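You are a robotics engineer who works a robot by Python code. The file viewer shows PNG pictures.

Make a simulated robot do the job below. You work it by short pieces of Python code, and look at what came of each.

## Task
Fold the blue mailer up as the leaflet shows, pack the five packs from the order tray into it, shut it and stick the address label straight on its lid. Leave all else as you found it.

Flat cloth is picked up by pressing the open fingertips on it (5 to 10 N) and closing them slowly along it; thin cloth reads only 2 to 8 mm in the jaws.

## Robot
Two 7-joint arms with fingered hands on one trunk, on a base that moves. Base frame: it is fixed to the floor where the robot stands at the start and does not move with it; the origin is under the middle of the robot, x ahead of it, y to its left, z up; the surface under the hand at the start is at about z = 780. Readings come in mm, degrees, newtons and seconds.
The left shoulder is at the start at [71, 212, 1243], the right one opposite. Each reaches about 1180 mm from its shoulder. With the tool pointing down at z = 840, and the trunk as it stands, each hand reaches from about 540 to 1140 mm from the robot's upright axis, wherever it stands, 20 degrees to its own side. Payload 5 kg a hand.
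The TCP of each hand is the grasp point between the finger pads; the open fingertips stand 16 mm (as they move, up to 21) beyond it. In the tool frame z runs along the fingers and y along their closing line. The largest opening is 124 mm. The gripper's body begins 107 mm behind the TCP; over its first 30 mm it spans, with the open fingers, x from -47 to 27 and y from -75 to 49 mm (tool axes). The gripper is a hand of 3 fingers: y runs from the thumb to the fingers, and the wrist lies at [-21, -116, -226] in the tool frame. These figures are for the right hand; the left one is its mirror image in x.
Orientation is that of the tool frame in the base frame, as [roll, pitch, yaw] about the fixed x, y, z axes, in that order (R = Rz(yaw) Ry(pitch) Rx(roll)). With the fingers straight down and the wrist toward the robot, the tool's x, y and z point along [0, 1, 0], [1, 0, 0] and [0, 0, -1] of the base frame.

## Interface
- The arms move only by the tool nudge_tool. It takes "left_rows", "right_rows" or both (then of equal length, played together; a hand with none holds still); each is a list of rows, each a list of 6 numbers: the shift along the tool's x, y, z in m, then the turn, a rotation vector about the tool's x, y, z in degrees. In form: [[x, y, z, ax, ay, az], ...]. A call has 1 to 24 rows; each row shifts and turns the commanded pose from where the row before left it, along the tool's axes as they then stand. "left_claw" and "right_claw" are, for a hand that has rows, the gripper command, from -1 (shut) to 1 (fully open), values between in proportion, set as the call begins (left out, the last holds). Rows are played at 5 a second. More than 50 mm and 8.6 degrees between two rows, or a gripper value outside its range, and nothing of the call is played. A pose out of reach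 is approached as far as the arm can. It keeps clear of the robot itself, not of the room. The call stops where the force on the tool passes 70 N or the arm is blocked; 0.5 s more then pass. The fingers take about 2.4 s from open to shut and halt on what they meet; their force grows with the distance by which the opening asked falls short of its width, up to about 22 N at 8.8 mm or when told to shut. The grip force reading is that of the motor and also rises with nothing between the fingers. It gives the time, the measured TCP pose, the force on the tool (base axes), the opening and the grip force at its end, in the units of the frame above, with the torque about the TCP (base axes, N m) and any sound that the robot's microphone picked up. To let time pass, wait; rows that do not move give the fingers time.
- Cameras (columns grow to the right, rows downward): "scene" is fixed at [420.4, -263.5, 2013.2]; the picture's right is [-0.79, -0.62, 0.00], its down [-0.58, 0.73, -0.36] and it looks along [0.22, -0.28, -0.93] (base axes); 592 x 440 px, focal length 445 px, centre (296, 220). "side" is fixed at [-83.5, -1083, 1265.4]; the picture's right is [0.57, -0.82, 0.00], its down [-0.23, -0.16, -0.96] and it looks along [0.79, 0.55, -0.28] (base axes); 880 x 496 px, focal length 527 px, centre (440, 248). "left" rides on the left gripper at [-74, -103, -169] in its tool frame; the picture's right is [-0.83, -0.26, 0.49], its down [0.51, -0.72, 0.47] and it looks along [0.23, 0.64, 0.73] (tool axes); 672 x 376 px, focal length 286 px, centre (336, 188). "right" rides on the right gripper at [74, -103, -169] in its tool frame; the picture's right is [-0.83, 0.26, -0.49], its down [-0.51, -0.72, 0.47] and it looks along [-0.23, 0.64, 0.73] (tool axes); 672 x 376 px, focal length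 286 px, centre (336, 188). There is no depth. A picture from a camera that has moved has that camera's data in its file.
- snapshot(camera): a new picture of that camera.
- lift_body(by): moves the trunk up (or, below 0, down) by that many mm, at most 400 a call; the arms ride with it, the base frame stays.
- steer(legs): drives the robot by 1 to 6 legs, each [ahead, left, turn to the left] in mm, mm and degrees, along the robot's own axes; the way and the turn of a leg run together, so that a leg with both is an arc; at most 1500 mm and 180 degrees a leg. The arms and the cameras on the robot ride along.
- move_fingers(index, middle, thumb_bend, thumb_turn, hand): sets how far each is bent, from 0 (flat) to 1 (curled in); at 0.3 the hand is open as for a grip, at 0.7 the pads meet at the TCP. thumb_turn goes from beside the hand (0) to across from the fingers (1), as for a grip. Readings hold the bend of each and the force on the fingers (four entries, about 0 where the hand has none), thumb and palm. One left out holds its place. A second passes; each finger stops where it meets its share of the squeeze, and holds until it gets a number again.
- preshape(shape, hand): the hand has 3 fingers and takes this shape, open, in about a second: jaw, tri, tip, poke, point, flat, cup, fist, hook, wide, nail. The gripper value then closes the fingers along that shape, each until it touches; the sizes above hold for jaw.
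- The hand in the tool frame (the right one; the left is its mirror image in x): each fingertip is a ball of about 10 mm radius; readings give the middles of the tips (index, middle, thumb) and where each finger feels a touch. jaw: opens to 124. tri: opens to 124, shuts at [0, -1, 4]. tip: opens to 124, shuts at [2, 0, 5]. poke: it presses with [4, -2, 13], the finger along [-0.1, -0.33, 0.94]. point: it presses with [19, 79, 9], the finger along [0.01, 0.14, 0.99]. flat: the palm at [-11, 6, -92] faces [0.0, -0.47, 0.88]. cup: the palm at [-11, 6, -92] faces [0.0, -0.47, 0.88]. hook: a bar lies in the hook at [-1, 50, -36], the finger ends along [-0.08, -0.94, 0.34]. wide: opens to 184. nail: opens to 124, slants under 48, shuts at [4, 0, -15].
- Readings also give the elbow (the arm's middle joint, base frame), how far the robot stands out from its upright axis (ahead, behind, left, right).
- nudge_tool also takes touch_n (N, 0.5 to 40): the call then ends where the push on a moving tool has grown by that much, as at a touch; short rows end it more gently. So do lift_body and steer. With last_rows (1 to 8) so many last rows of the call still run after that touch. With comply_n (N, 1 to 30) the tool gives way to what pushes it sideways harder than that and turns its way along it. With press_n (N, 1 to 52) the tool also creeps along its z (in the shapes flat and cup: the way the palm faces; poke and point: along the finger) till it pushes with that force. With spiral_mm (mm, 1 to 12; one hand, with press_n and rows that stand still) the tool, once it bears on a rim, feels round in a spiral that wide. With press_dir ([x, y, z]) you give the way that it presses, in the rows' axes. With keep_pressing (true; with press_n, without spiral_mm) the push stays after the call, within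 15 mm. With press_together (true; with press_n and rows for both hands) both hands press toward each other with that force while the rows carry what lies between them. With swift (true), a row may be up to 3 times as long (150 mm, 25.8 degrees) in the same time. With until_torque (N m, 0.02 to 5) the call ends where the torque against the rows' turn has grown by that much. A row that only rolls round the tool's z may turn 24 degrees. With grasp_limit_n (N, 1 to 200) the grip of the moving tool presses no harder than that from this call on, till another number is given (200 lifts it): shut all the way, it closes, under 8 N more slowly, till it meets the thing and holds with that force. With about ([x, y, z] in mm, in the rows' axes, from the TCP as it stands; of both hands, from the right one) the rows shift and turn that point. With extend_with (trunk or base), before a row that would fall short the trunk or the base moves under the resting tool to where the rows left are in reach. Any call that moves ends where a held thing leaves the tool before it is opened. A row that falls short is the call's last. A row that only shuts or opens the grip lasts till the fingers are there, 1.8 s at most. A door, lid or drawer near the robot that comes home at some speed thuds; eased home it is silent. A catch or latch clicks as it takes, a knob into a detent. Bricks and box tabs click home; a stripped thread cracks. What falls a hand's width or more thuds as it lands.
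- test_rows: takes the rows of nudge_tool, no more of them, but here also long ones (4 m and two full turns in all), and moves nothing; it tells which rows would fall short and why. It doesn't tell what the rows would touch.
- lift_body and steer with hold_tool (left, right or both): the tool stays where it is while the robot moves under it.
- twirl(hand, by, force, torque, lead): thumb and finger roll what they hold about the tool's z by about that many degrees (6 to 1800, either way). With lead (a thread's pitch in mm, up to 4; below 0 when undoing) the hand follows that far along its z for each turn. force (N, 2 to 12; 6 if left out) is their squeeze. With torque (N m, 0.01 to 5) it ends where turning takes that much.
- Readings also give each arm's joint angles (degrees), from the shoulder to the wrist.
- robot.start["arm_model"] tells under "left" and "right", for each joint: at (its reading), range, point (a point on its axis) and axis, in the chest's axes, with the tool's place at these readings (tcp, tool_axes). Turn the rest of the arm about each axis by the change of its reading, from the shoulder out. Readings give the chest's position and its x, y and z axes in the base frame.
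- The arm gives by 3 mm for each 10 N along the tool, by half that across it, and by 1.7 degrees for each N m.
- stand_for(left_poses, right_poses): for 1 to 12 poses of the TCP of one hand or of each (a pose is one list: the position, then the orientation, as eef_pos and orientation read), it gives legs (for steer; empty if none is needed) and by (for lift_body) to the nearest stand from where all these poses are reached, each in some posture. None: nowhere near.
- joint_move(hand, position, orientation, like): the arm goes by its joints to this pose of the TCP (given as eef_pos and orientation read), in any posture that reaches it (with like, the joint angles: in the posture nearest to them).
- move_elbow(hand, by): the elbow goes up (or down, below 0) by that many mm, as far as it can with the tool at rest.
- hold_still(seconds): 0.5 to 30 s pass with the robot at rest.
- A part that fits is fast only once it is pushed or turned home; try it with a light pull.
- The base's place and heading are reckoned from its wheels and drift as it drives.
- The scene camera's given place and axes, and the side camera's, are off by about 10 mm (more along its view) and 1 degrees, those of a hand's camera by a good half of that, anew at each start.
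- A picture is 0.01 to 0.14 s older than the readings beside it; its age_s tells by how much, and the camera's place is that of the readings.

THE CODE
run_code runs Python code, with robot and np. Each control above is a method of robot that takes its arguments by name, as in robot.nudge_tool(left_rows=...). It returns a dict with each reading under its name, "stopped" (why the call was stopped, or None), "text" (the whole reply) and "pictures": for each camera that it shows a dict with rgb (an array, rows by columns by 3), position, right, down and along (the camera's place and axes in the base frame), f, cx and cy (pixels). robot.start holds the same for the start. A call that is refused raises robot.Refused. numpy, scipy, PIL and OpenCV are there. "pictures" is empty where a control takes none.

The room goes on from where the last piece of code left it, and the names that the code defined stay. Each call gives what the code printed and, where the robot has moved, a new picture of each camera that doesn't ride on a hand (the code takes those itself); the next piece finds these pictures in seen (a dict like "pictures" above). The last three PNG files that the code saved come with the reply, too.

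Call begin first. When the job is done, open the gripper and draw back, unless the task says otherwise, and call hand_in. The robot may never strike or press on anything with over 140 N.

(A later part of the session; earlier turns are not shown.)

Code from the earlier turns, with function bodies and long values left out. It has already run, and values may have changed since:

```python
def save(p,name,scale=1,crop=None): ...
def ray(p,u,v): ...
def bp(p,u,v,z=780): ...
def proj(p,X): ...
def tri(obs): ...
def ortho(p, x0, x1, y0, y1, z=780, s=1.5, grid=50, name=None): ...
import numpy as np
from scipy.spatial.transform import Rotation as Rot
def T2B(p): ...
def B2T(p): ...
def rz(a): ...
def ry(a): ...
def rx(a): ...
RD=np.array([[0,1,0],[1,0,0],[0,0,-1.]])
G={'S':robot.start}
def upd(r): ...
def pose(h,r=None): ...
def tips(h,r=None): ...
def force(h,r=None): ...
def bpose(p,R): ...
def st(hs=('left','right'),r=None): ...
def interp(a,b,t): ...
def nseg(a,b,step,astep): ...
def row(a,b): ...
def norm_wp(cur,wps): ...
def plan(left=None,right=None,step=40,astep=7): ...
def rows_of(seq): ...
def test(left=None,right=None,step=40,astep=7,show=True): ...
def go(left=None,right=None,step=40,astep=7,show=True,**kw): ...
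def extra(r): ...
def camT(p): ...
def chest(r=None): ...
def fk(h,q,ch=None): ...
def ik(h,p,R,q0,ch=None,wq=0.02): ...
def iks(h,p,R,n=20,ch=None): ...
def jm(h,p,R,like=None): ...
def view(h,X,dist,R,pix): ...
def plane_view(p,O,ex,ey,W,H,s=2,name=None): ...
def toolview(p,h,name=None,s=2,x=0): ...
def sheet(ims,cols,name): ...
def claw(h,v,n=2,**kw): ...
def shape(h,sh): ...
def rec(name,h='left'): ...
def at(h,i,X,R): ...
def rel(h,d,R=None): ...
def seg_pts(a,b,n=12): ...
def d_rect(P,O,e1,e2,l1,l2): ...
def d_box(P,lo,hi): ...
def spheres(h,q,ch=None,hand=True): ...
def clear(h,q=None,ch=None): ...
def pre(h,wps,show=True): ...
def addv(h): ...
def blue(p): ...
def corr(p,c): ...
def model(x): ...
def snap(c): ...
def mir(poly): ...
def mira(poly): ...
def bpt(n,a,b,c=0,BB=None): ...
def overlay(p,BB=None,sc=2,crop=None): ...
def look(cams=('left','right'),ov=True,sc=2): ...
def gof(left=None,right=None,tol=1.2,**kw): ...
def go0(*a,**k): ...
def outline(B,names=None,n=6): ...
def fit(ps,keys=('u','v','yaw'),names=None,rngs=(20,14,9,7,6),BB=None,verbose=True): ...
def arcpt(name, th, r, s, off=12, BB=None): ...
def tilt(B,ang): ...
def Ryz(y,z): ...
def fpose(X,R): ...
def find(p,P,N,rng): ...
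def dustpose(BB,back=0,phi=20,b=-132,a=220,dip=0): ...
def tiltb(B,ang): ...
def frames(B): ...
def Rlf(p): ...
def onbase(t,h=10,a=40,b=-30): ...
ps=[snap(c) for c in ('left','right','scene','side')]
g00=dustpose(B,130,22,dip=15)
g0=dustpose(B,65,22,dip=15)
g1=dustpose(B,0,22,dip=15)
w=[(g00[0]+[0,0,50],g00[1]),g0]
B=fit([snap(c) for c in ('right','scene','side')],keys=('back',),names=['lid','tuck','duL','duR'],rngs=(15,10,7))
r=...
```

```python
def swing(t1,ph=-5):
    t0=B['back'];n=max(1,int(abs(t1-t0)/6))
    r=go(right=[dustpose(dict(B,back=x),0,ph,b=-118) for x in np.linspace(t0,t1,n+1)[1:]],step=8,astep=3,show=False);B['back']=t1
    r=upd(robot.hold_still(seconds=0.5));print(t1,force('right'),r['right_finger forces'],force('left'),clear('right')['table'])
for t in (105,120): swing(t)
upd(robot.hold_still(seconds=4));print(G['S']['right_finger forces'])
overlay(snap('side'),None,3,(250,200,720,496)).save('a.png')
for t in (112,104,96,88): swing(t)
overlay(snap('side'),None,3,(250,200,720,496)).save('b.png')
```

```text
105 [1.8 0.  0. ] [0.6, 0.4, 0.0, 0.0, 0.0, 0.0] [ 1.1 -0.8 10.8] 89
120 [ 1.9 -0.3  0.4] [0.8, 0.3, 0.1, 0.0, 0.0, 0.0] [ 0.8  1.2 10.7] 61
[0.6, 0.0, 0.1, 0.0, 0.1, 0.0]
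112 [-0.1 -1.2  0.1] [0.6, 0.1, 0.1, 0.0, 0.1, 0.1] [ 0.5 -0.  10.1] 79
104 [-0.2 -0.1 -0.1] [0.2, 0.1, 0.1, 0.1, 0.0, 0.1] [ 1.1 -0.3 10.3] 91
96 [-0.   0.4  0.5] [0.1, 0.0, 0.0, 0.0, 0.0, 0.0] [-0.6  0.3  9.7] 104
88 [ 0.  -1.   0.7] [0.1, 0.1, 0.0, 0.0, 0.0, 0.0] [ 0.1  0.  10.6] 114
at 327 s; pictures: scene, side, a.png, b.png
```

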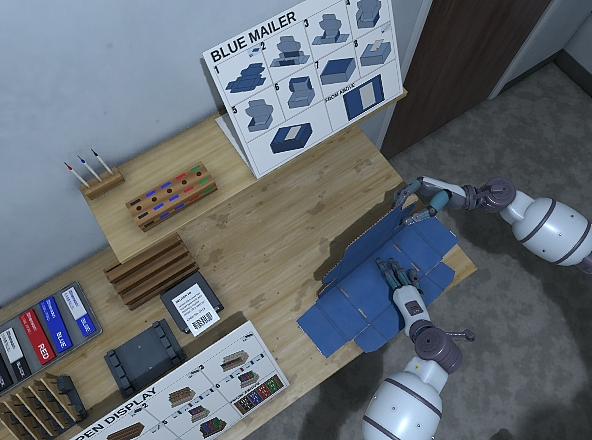

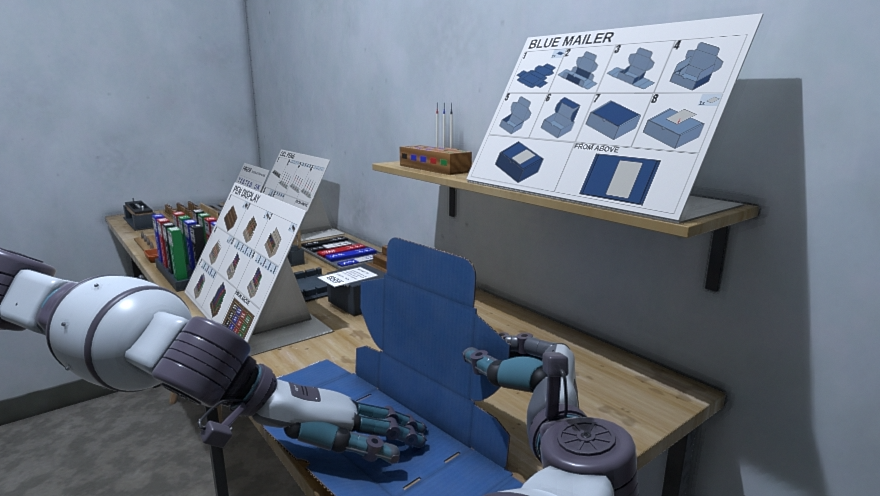

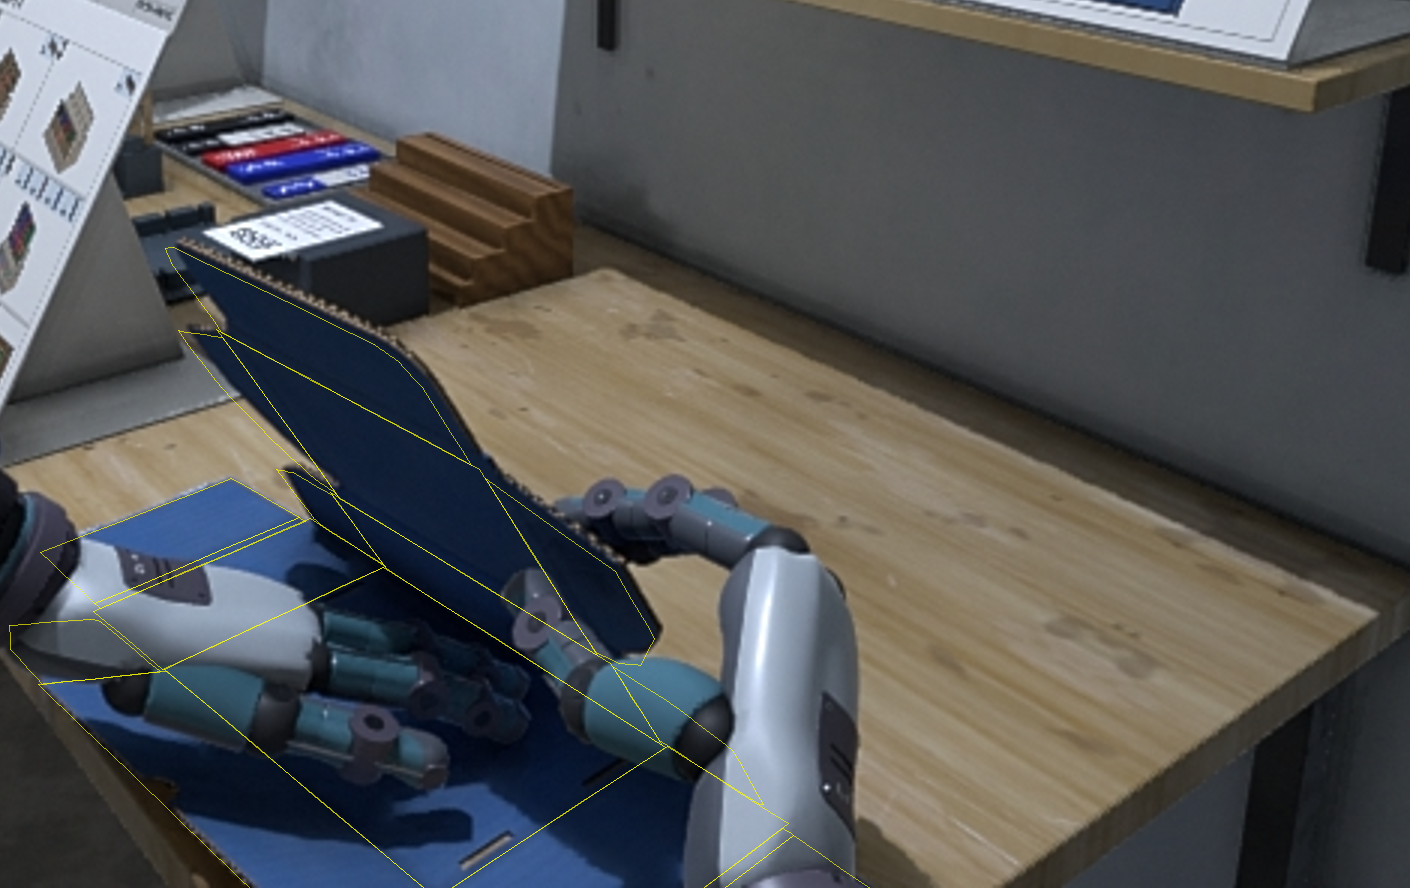

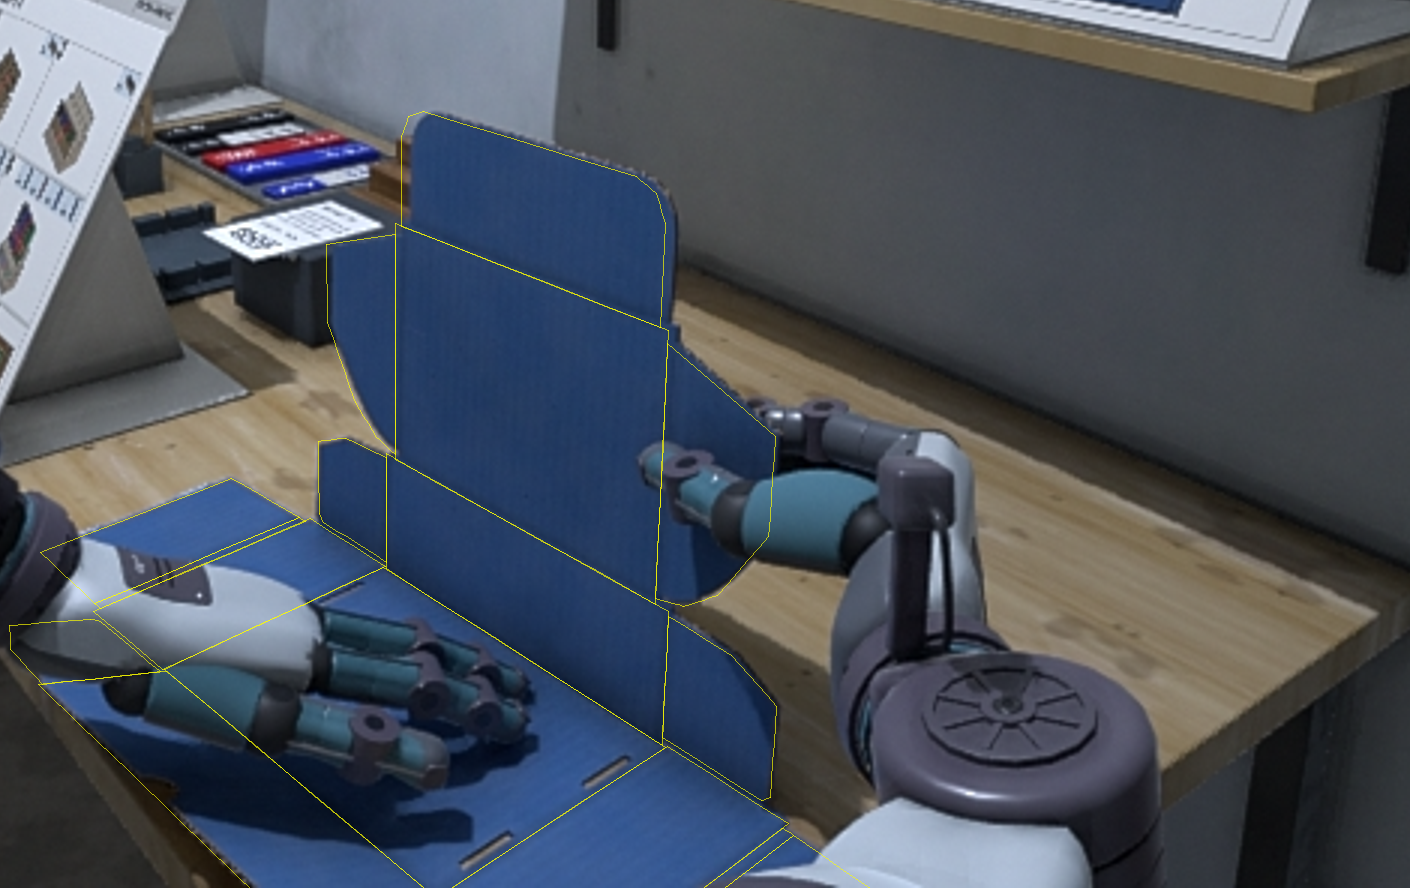

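```python
G['wood']=False
go(right=[dustpose(dict(B,back=80),0,0,b=-118)],step=4,right_claw=0.3,show=False);claw('right',0.3,6)
for k in range(3):
    B=fit([snap(c) for c in ('left','scene','side')],keys=('back','lid'),names=['lid','tuck','duL','beL','beR'],rngs=(20,12,7),BB=dict(B,back=80));upd(robot.hold_still(seconds=3))
print(G['S']['right_finger forces'])
overlay(snap('side'),None,3,(250,200,720,496)).save('b.png')
```

```text
fit {'back': 87.0, 'lid': -0.1} [2, 19, 53] 0.39
fit {'back': 87.1, 'lid': -0.3} [2, 19, 55] 0.42
fit {'back': 87.0, 'lid': -0.2} [2, 18, 53] 0.37
[0.0, 0.0, 0.0, 0.0, 0.0, 0.0]
at 339 s; pictures: scene, side, b.png
```

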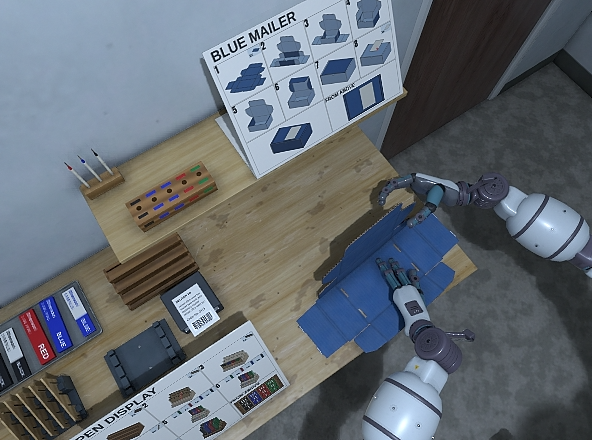

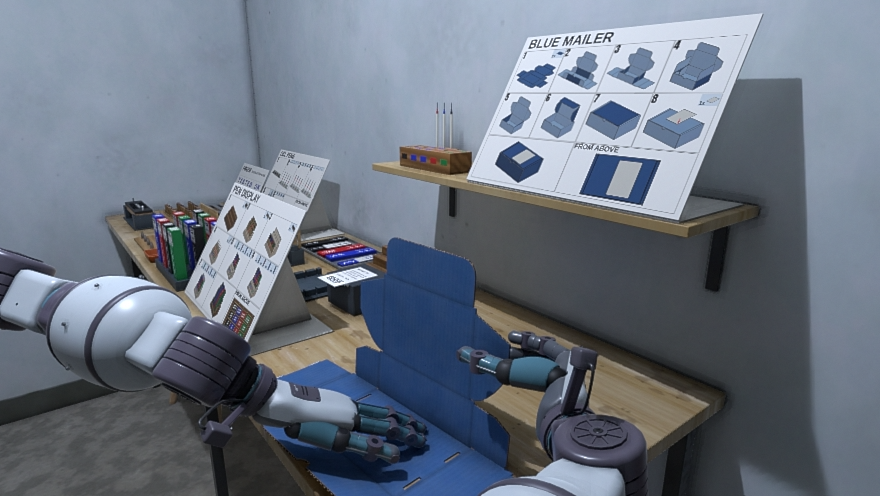

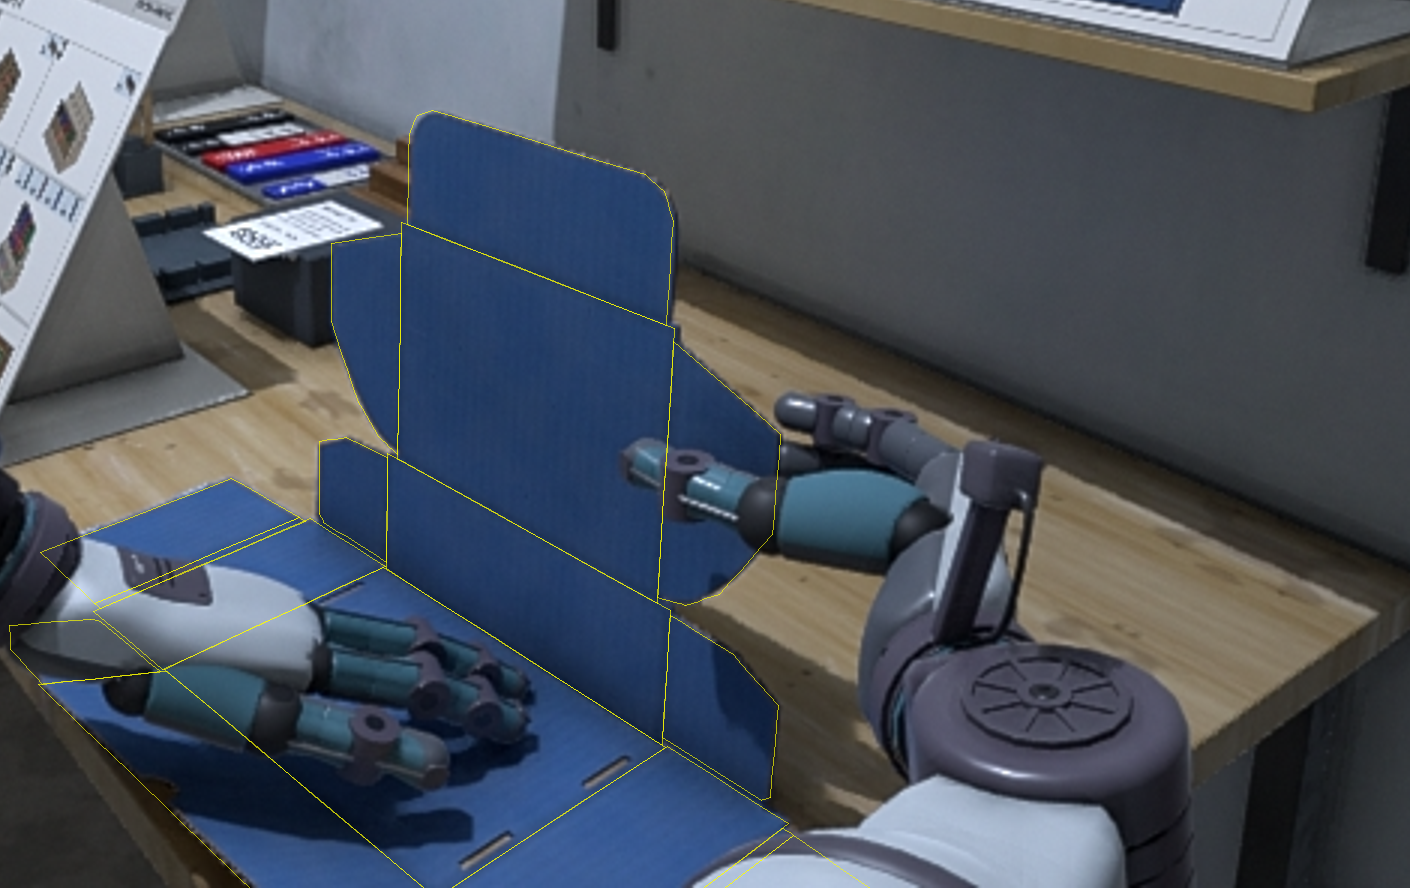

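```python
B['lid']=0
go(right=[dustpose(dict(B,back=88),0,0,b=-118)],step=4,right_claw=-0.8,show=False);claw('right',-0.8,5)
swing(105);swing(125);upd(robot.hold_still(seconds=4));swing(105);swing(91,0)
claw('right',0.3,8)
go(right=[dustpose(dict(B,back=90),110,0,b=-118)],step=15,show=False)
B=fit([snap(c) for c in ('left','right','scene','side')],keys=('back','lid'),names=['lid','tuck','duL','beL','beR'],rngs=(12,7),BB=dict(B,back=90))
overlay(snap('side'),None,3,(250,200,720,496)).save('b.png')
```

```text
105 [ 0.5 -0.4  0.8] [0.5, 0.1, 0.0, 0.1, 0.0, 0.0] [ 0.1  0.3 10.9] 88
125 [0.4 0.4 0.1] [0.6, 0.1, 0.0, 0.1, 0.1, 0.1] [-0.7  0.3 10.4] 52
105 [-0.6 -0.6  0.2] [0.2, 0.1, 0.0, 0.0, 0.1, 0.0] [1.3 0.4 9.8] 91
91 [ 0.1 -0.5 -0.2] [0.0, 0.0, 0.0, 0.0, 0.0, 0.0] [ 1.6 -1.2  9.7] 97
fit {'back': 91.9, 'lid': 1.1} [2, 6, 4, 50] 0.65
at 360 s; pictures: scene, side, b.png
```

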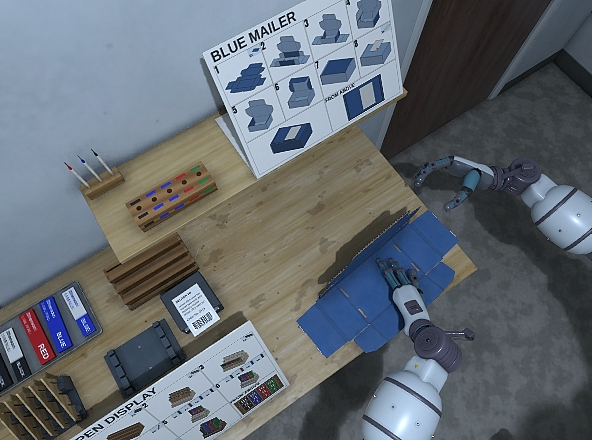

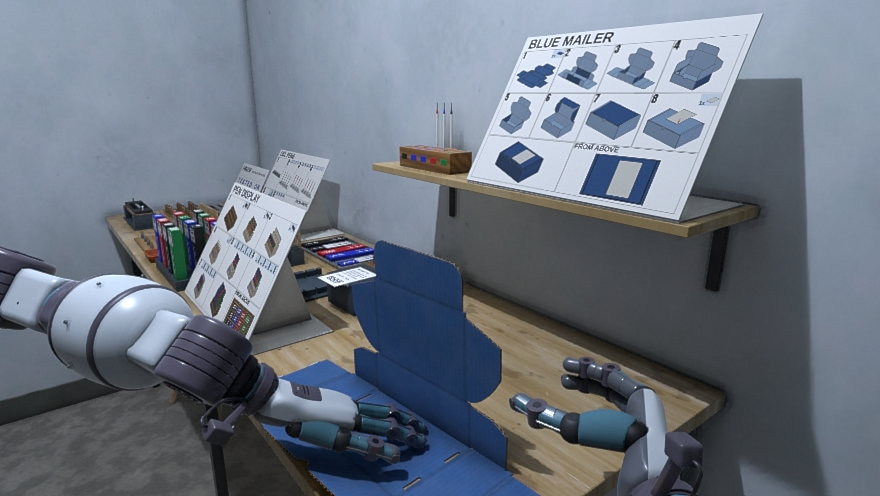

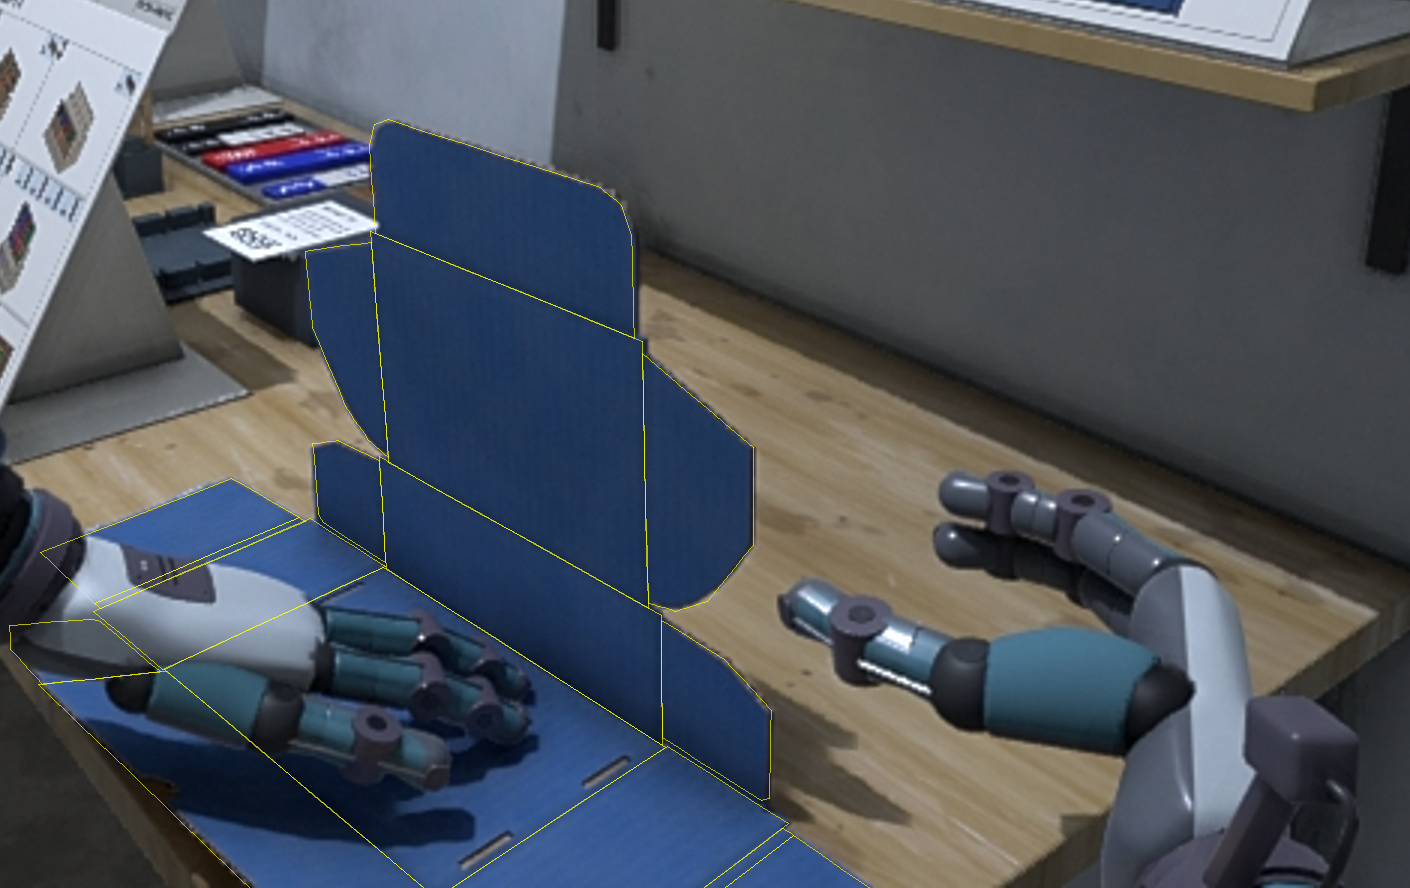

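```python
def rot(axis,deg): return Rot.from_rotvec(np.array(axis,float)/np.linalg.norm(axis)*np.radians(deg)).as_matrix()
go(left=[rel('left',[-20,0,50]),([450,-400,920],rz(-30)@RD)],step=25,show=False)
shape('left','wide')
Rl=rz(B['yaw'])@ry(-15)@rz(-90)@ry(-1)@RD
tl=np.array(G['S']['left_fingertips']);print(tl)
mid=(tl[1]+tl[2])/2
c=bpt('base',20,20,10)-Rl@mid
w=[(c+[-60,0,140],Rl),(c+[-15,0,60],Rl),(c+[0,0,8],Rl)];pre('left',w)
gof(left=w,step=25);print(tips('left'),clear('left'))
go(right=[([560,-830,950],rz(60)@ry(-30)@RD)],show=False);shape('right','flat')
look(('left','side'))
```

```text
off target left 4.2 2.0
[[ -8.1 101.2 -19.1]
 [ 16.1 102.8 -17.9]
 [-15.1 -91.9  -9.9]]
pre left {'pen': 120, 'shelf': 265, 'leaf': 281, 'table': 78} ikerr 0.0 q [ 87.  33. -73.  83.  82. -50. -49.]
L p [ 610.3 -463.2  785.5] y [0.1, -1.0, 0.02] z [0.26, 0.01, -0.97] F [ 0.5  0.1 -0.3] w 183.8 g 0.1 ff [0.0, 0.1, 0.1, 0.1, 0.1, 0.0] elb [ 241.  -49. 1051.] q [88, 33, -74, 83, 83, -48, -49]
[[ 607.3 -564.8  803.7]
 [ 631.  -564.1  808.8]
 [ 595.8 -360.2  802.4]] {'pen': 119, 'shelf': 266, 'leaf': 281, 'table': 76}
at 372 s; pictures: scene, side, left.png, side.png
```

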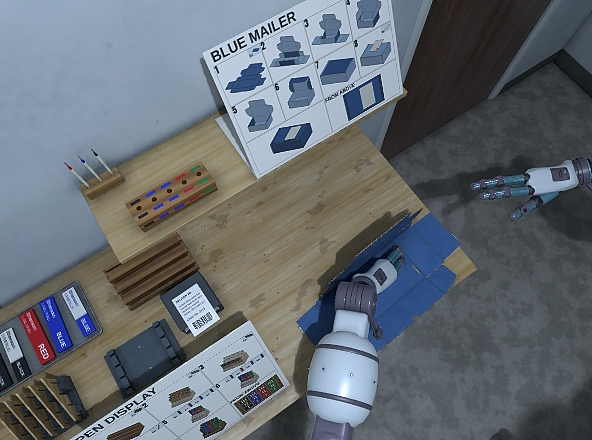

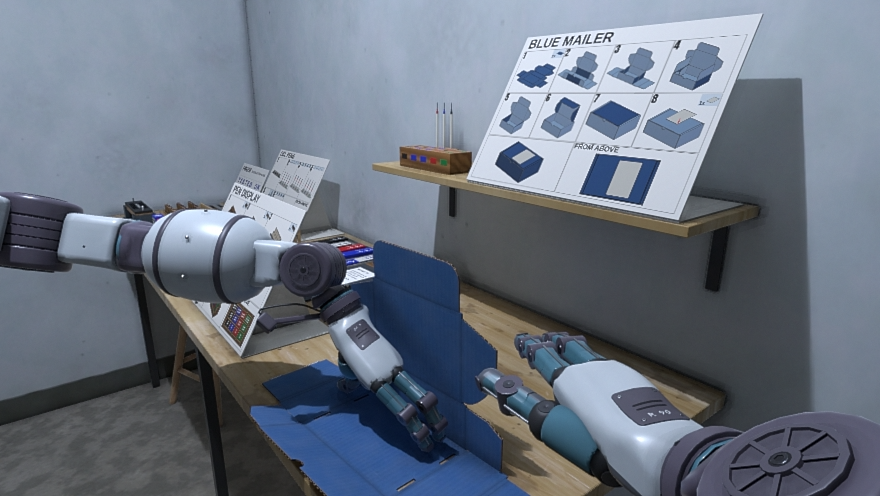

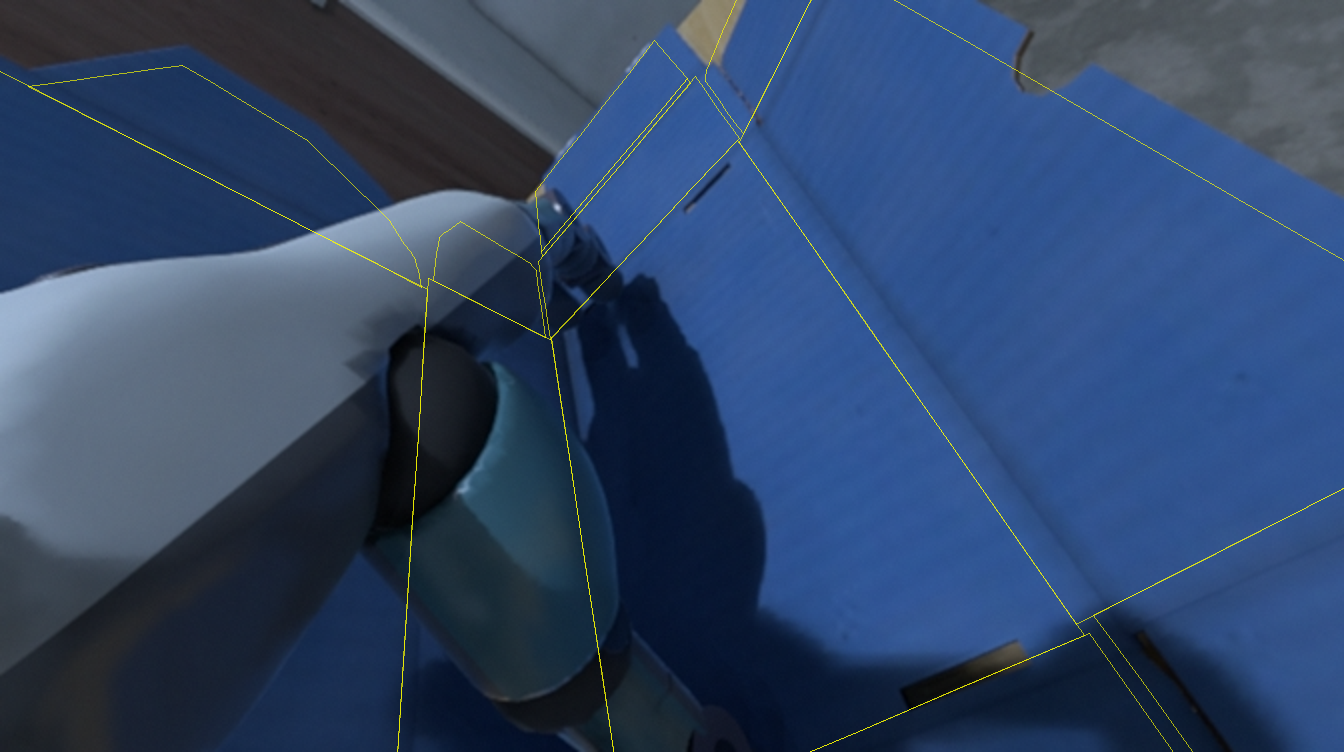

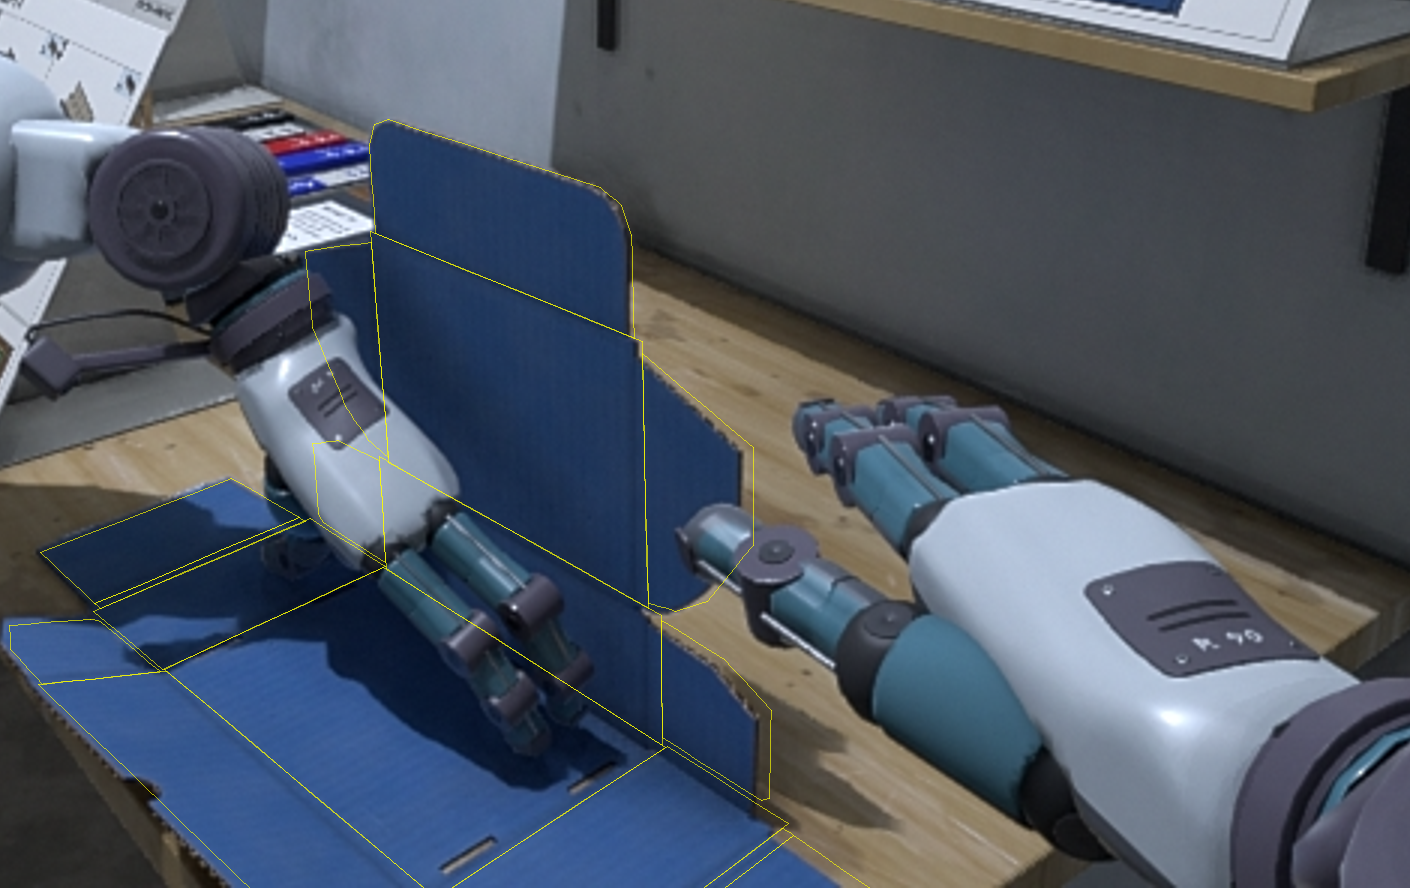

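```python
def shape(h,sh):
    upd(robot.preshape(shape=sh,hand=h));return upd(robot.hold_still(seconds=0.8))
def press(h,n,rows=8,d=(0,0,-1),keep=True):
    R=pose(h)[1]
    r=upd(robot.nudge_tool(**{h+'_rows':[[0]*6]*rows},press_n=n,press_dir=[float(x) for x in R.T@np.array(d,float)],keep_pressing=keep));extra(r);st(h);return r
press('left',14,10);print(tips('left'))
G['wood']=True
ps=[snap(c) for c in ('left','right','scene','side')]
B=fit(ps,keys=('u','v','yaw','front'),names=['front','feL','feR','inL','inR','siL','siR','beR','beL'],rngs=(15,10,7))
Rr=rz(20+B['yaw'])@ry(-25)@RD
X0=arcpt('front',B['front'],62,-50,13);print(X0)
w=[at('right',1,[480,-720,900],rz(30)@ry(-15)@RD),at('right',1,X0+[-45,-40,70],Rr),at('right',1,X0+[-40,0,-3],Rr)]
pre('right',w);gof(right=w)
overlay(snap('left')).save('a.png');overlay(snap('side'),None,3,(250,200,720,496)).save('b.png')
```

```text
L p [ 610.9 -463.6  773.5] y [0.1, -0.99, 0.02] z [0.26, 0.01, -0.97] F [ 0.2  1.8 14.8] w 183.0 g 0.0 ff [6.2, 0.0, 0.0, 0.1, 8.3, 0.1] elb [ 240.  -53. 1042.] q [87, 33, -74, 82, 82, -48, -49]
[[ 607.4 -566.3  791.1]
 [ 632.1 -564.5  796.5]
 [ 595.5 -359.9  790.9]]
fit {'u': 583.3, 'v': -488.1, 'yaw': 4.5, 'front': 22.4} [8, 50, 30, 49] 0.25
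[ 456.4 -548.4  793.7]
pre right {'pen': 490, 'shelf': 368, 'leaf': 384, 'table': 152} ikerr 0.0 q [ 10.  32. -24. 129.   1. -39.  21.]
R p [ 308.8 -579.5  717. ] y [0.83, 0.37, 0.42] z [0.38, 0.18, -0.91] F [-0.1 -0.7 -0.7] w 0.0 g 0.0 ff [0.1, 0.0, 0.0, 0.1, 0.0, 0.1] elb [-192. -978.  856.] q [13, 37, -30, 129, -5, -39, 32]
at 379 s; pictures: scene, side, a.png, b.png
```

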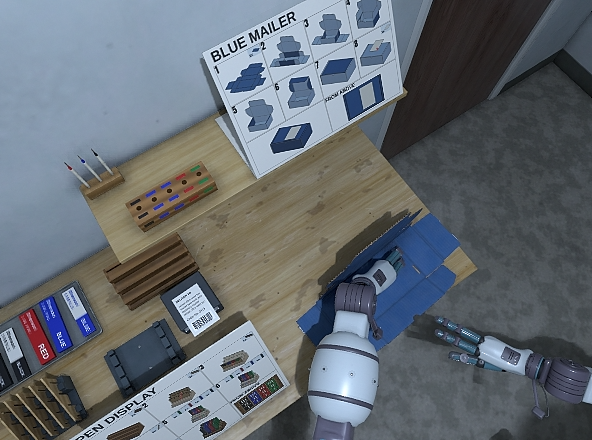

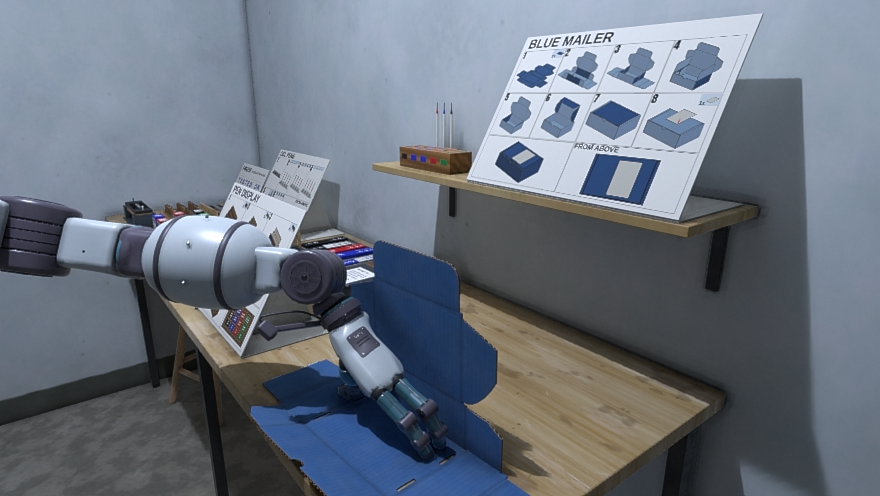

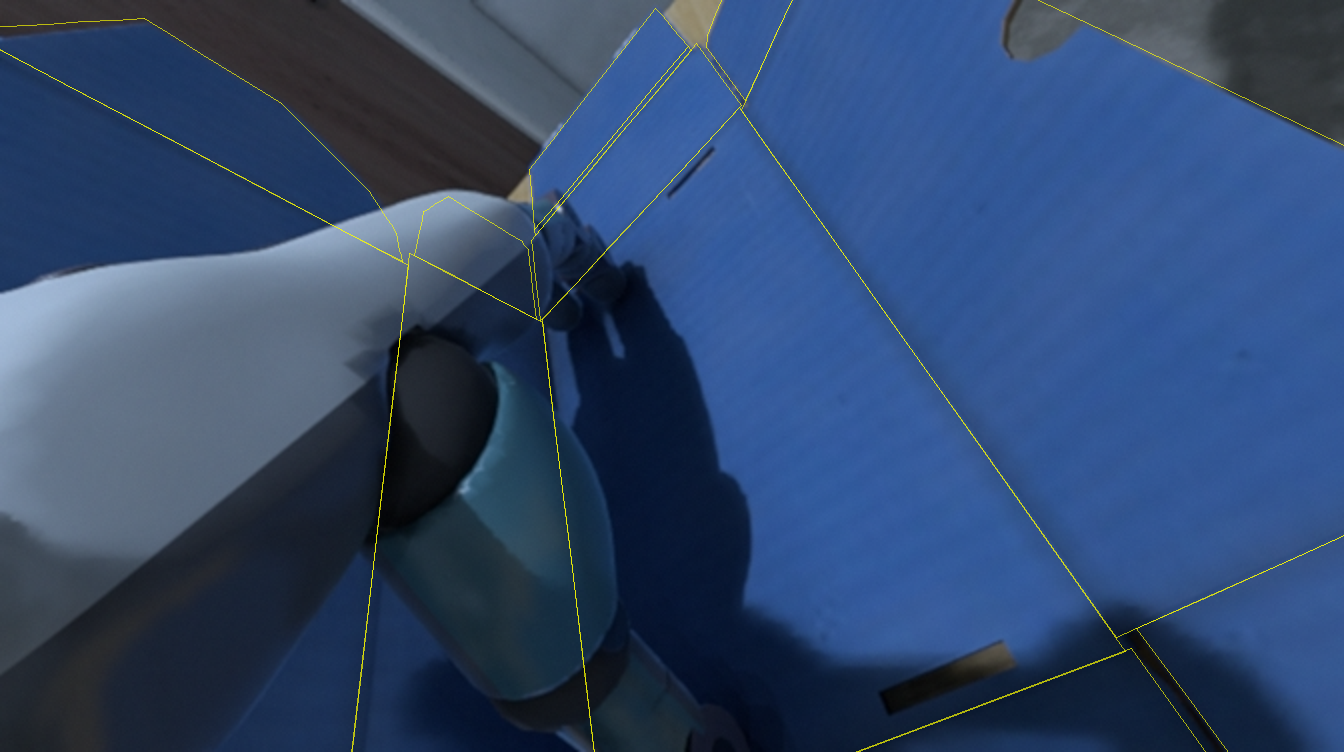

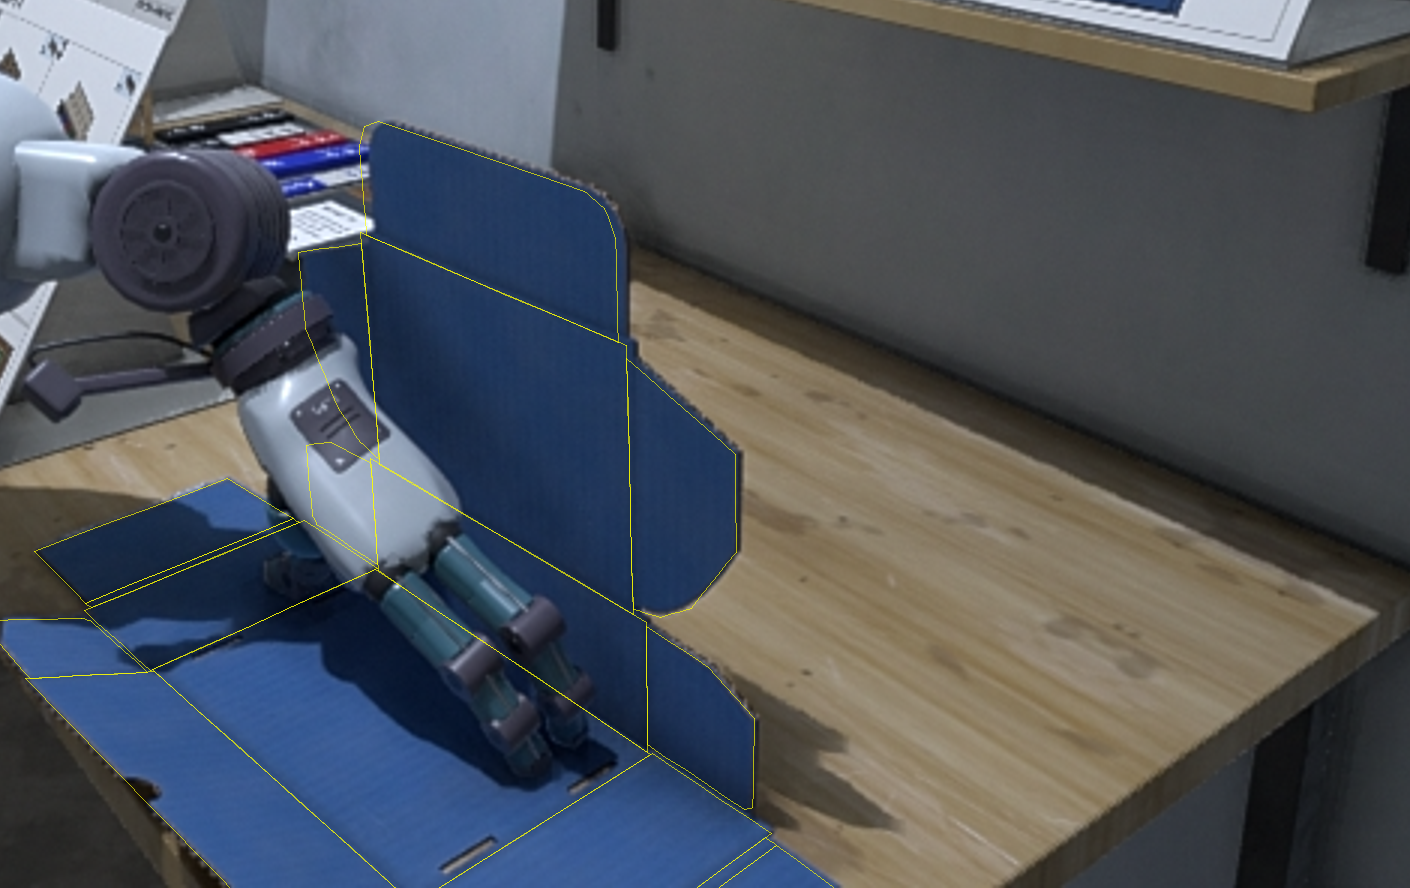

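```python
go(right=[at('right',1,X0+[-3,0,-2],Rr)],step=8,show=False)
def pushf(ths,r_=55,b=-45,off=12.5):
    go(right=[at('right',1,arcpt('front',t,r_,b,off),Rr) for t in ths],step=4,show=False)
    r=upd(robot.hold_still(seconds=0.5));print(ths[-1],force('right'),r['right_finger forces'][:2],force('left'),tips('right')[1],pose('left')[0])
pushf((30,40),58);pushf((50,60));pushf((70,80,90))
B['front']=90
overlay(snap('left')).save('a.png');overlay(snap('side'),None,3,(250,200,720,496)).save('b.png')
```

```text
40 [-1.2 -0.8 -1.9] [0.0, 2.3] [ 0.2  2.  14.9] [ 467.  -543.8  808.6] [ 611.7 -462.2  774.5]
60 [-3.5 -0.9 -3.2] [0.0, 4.3] [ 1.   1.7 14.5] [ 479.6 -537.9  827.2] [ 612.  -461.7  774.4]
90 [-3.   1.2 -1. ] [0.1, 3.9] [ 1.8 -0.6 13.5] [ 503.6 -540.5  838. ] [ 611.3 -462.7  773.7]
at 389 s; pictures: scene, side, a.png, b.png
```

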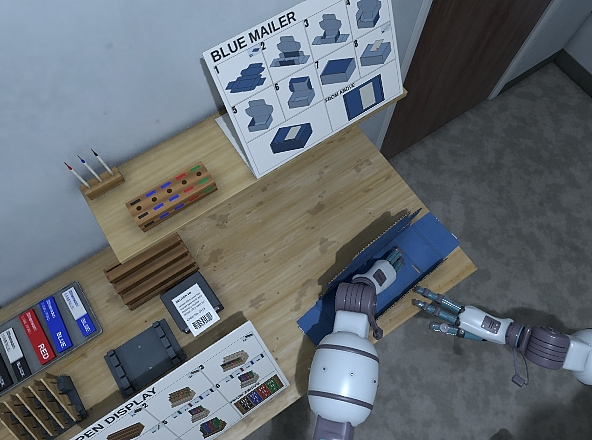

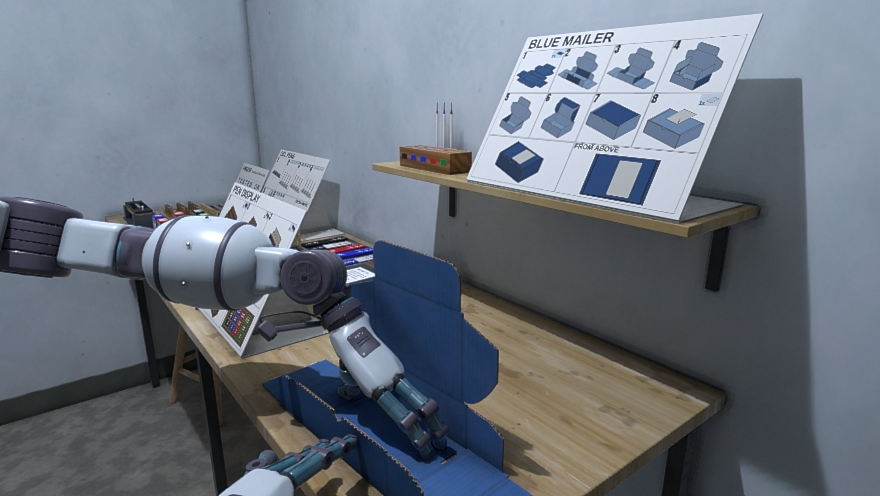

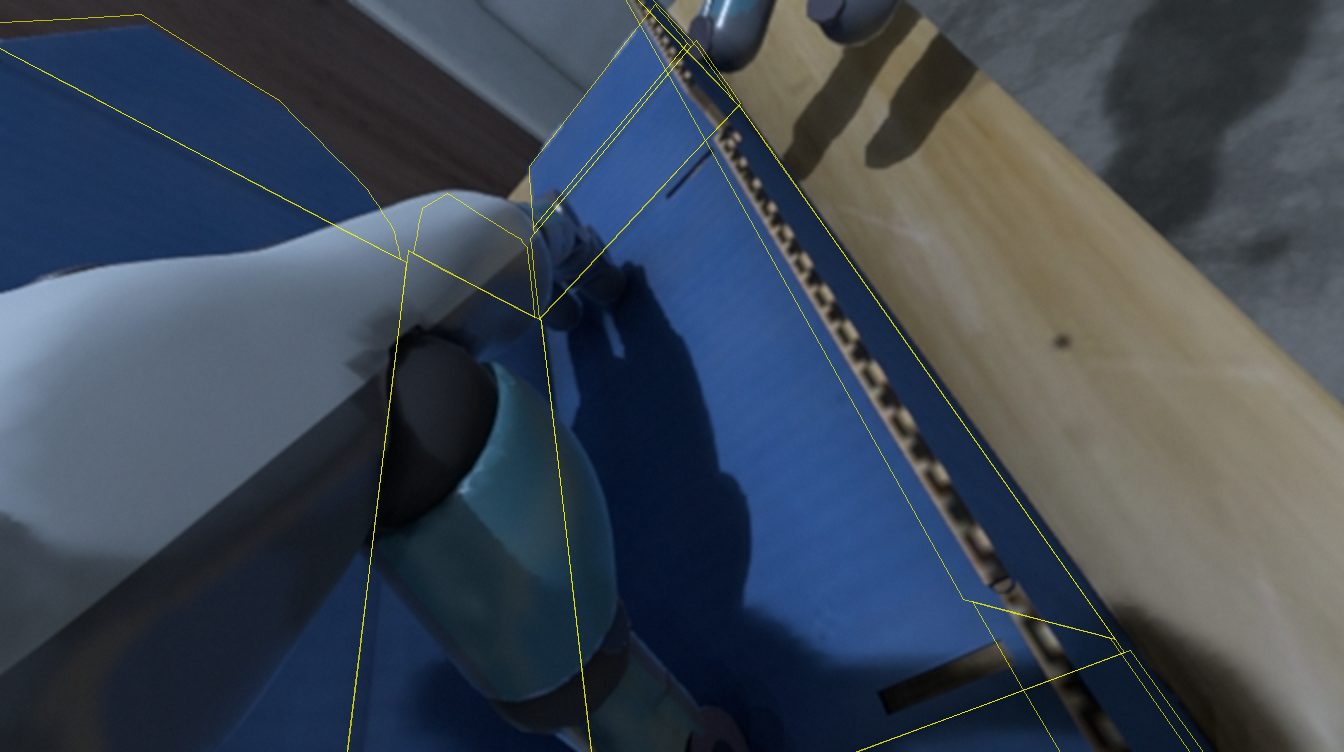

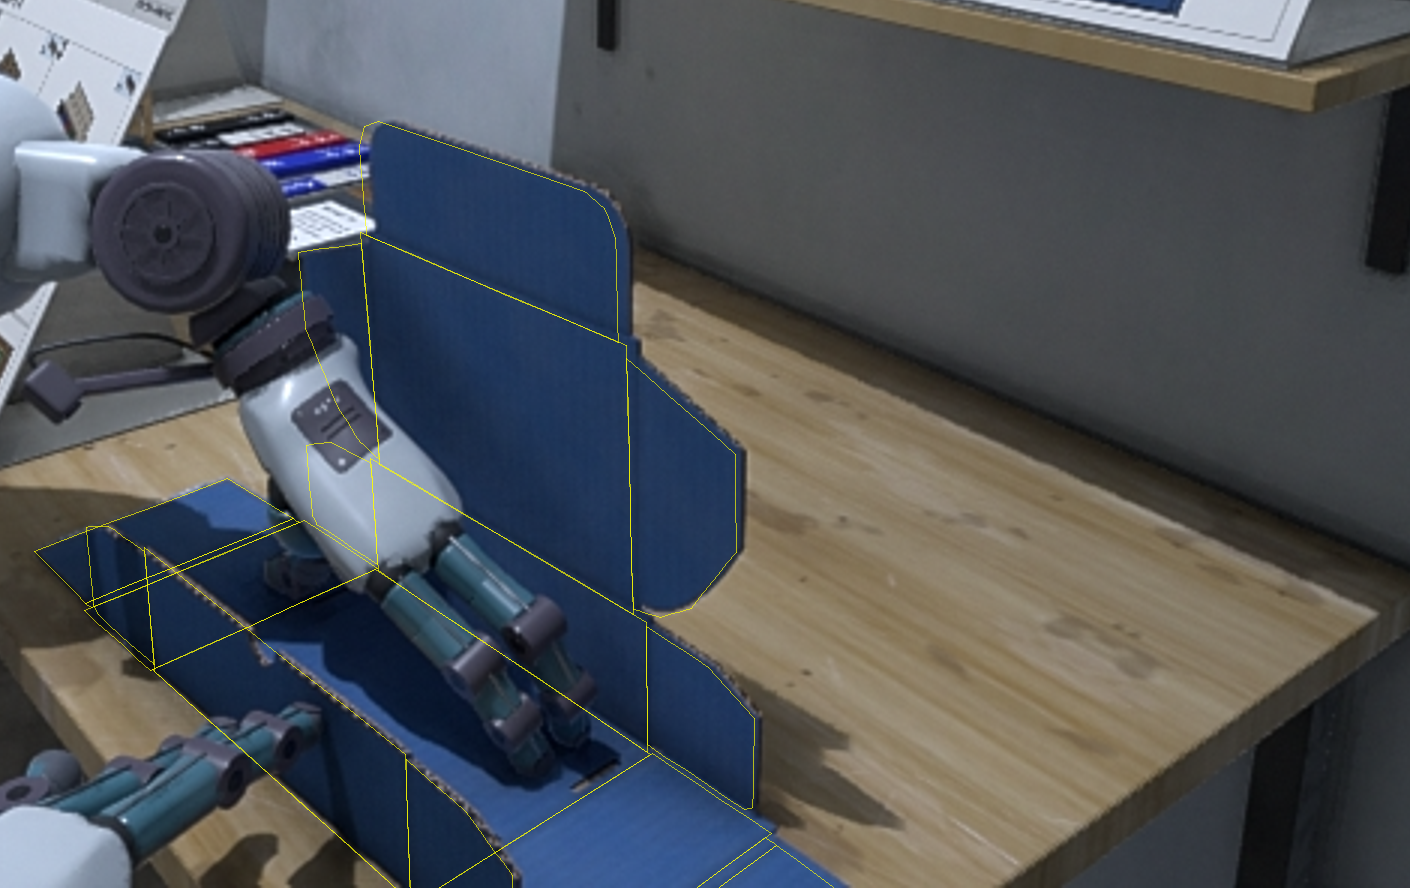

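```python
pushf((100,110));pushf((118,125))
upd(robot.hold_still(seconds=4));B['front']=123
overlay(snap('left')).save('a.png')
pushf((110,95,80,70),off=14)
go(right=[rel('right',[-40,0,10])],show=False)
upd(robot.hold_still(seconds=1))
B['front']=90
overlay(snap('left')).save('b.png');overlay(snap('side'),None,3,(250,200,720,496)).save('c.png')
```

```text
110 [-2.6 -0.9 -0.8] [0.0, 4.5] [ 2.2 -1.2 13.4] [ 524.8 -537.9  838.8] [ 611.4 -462.3  773.6]
125 [-4.2 -1.1 -0.9] [0.1, 3.6] [ 2.3  0.2 13.8] [ 539.1 -537.8  831.6] [ 611.4 -462.3  773.8]
70 [-0.7 -0.   0.3] [0.0, 0.0] [ 2.5 -0.5 13.7] [ 489.1 -540.9  826.4] [ 611.5 -462.4  773.7]
at 403 s; pictures: scene, side, a.png, b.png, c.png
```

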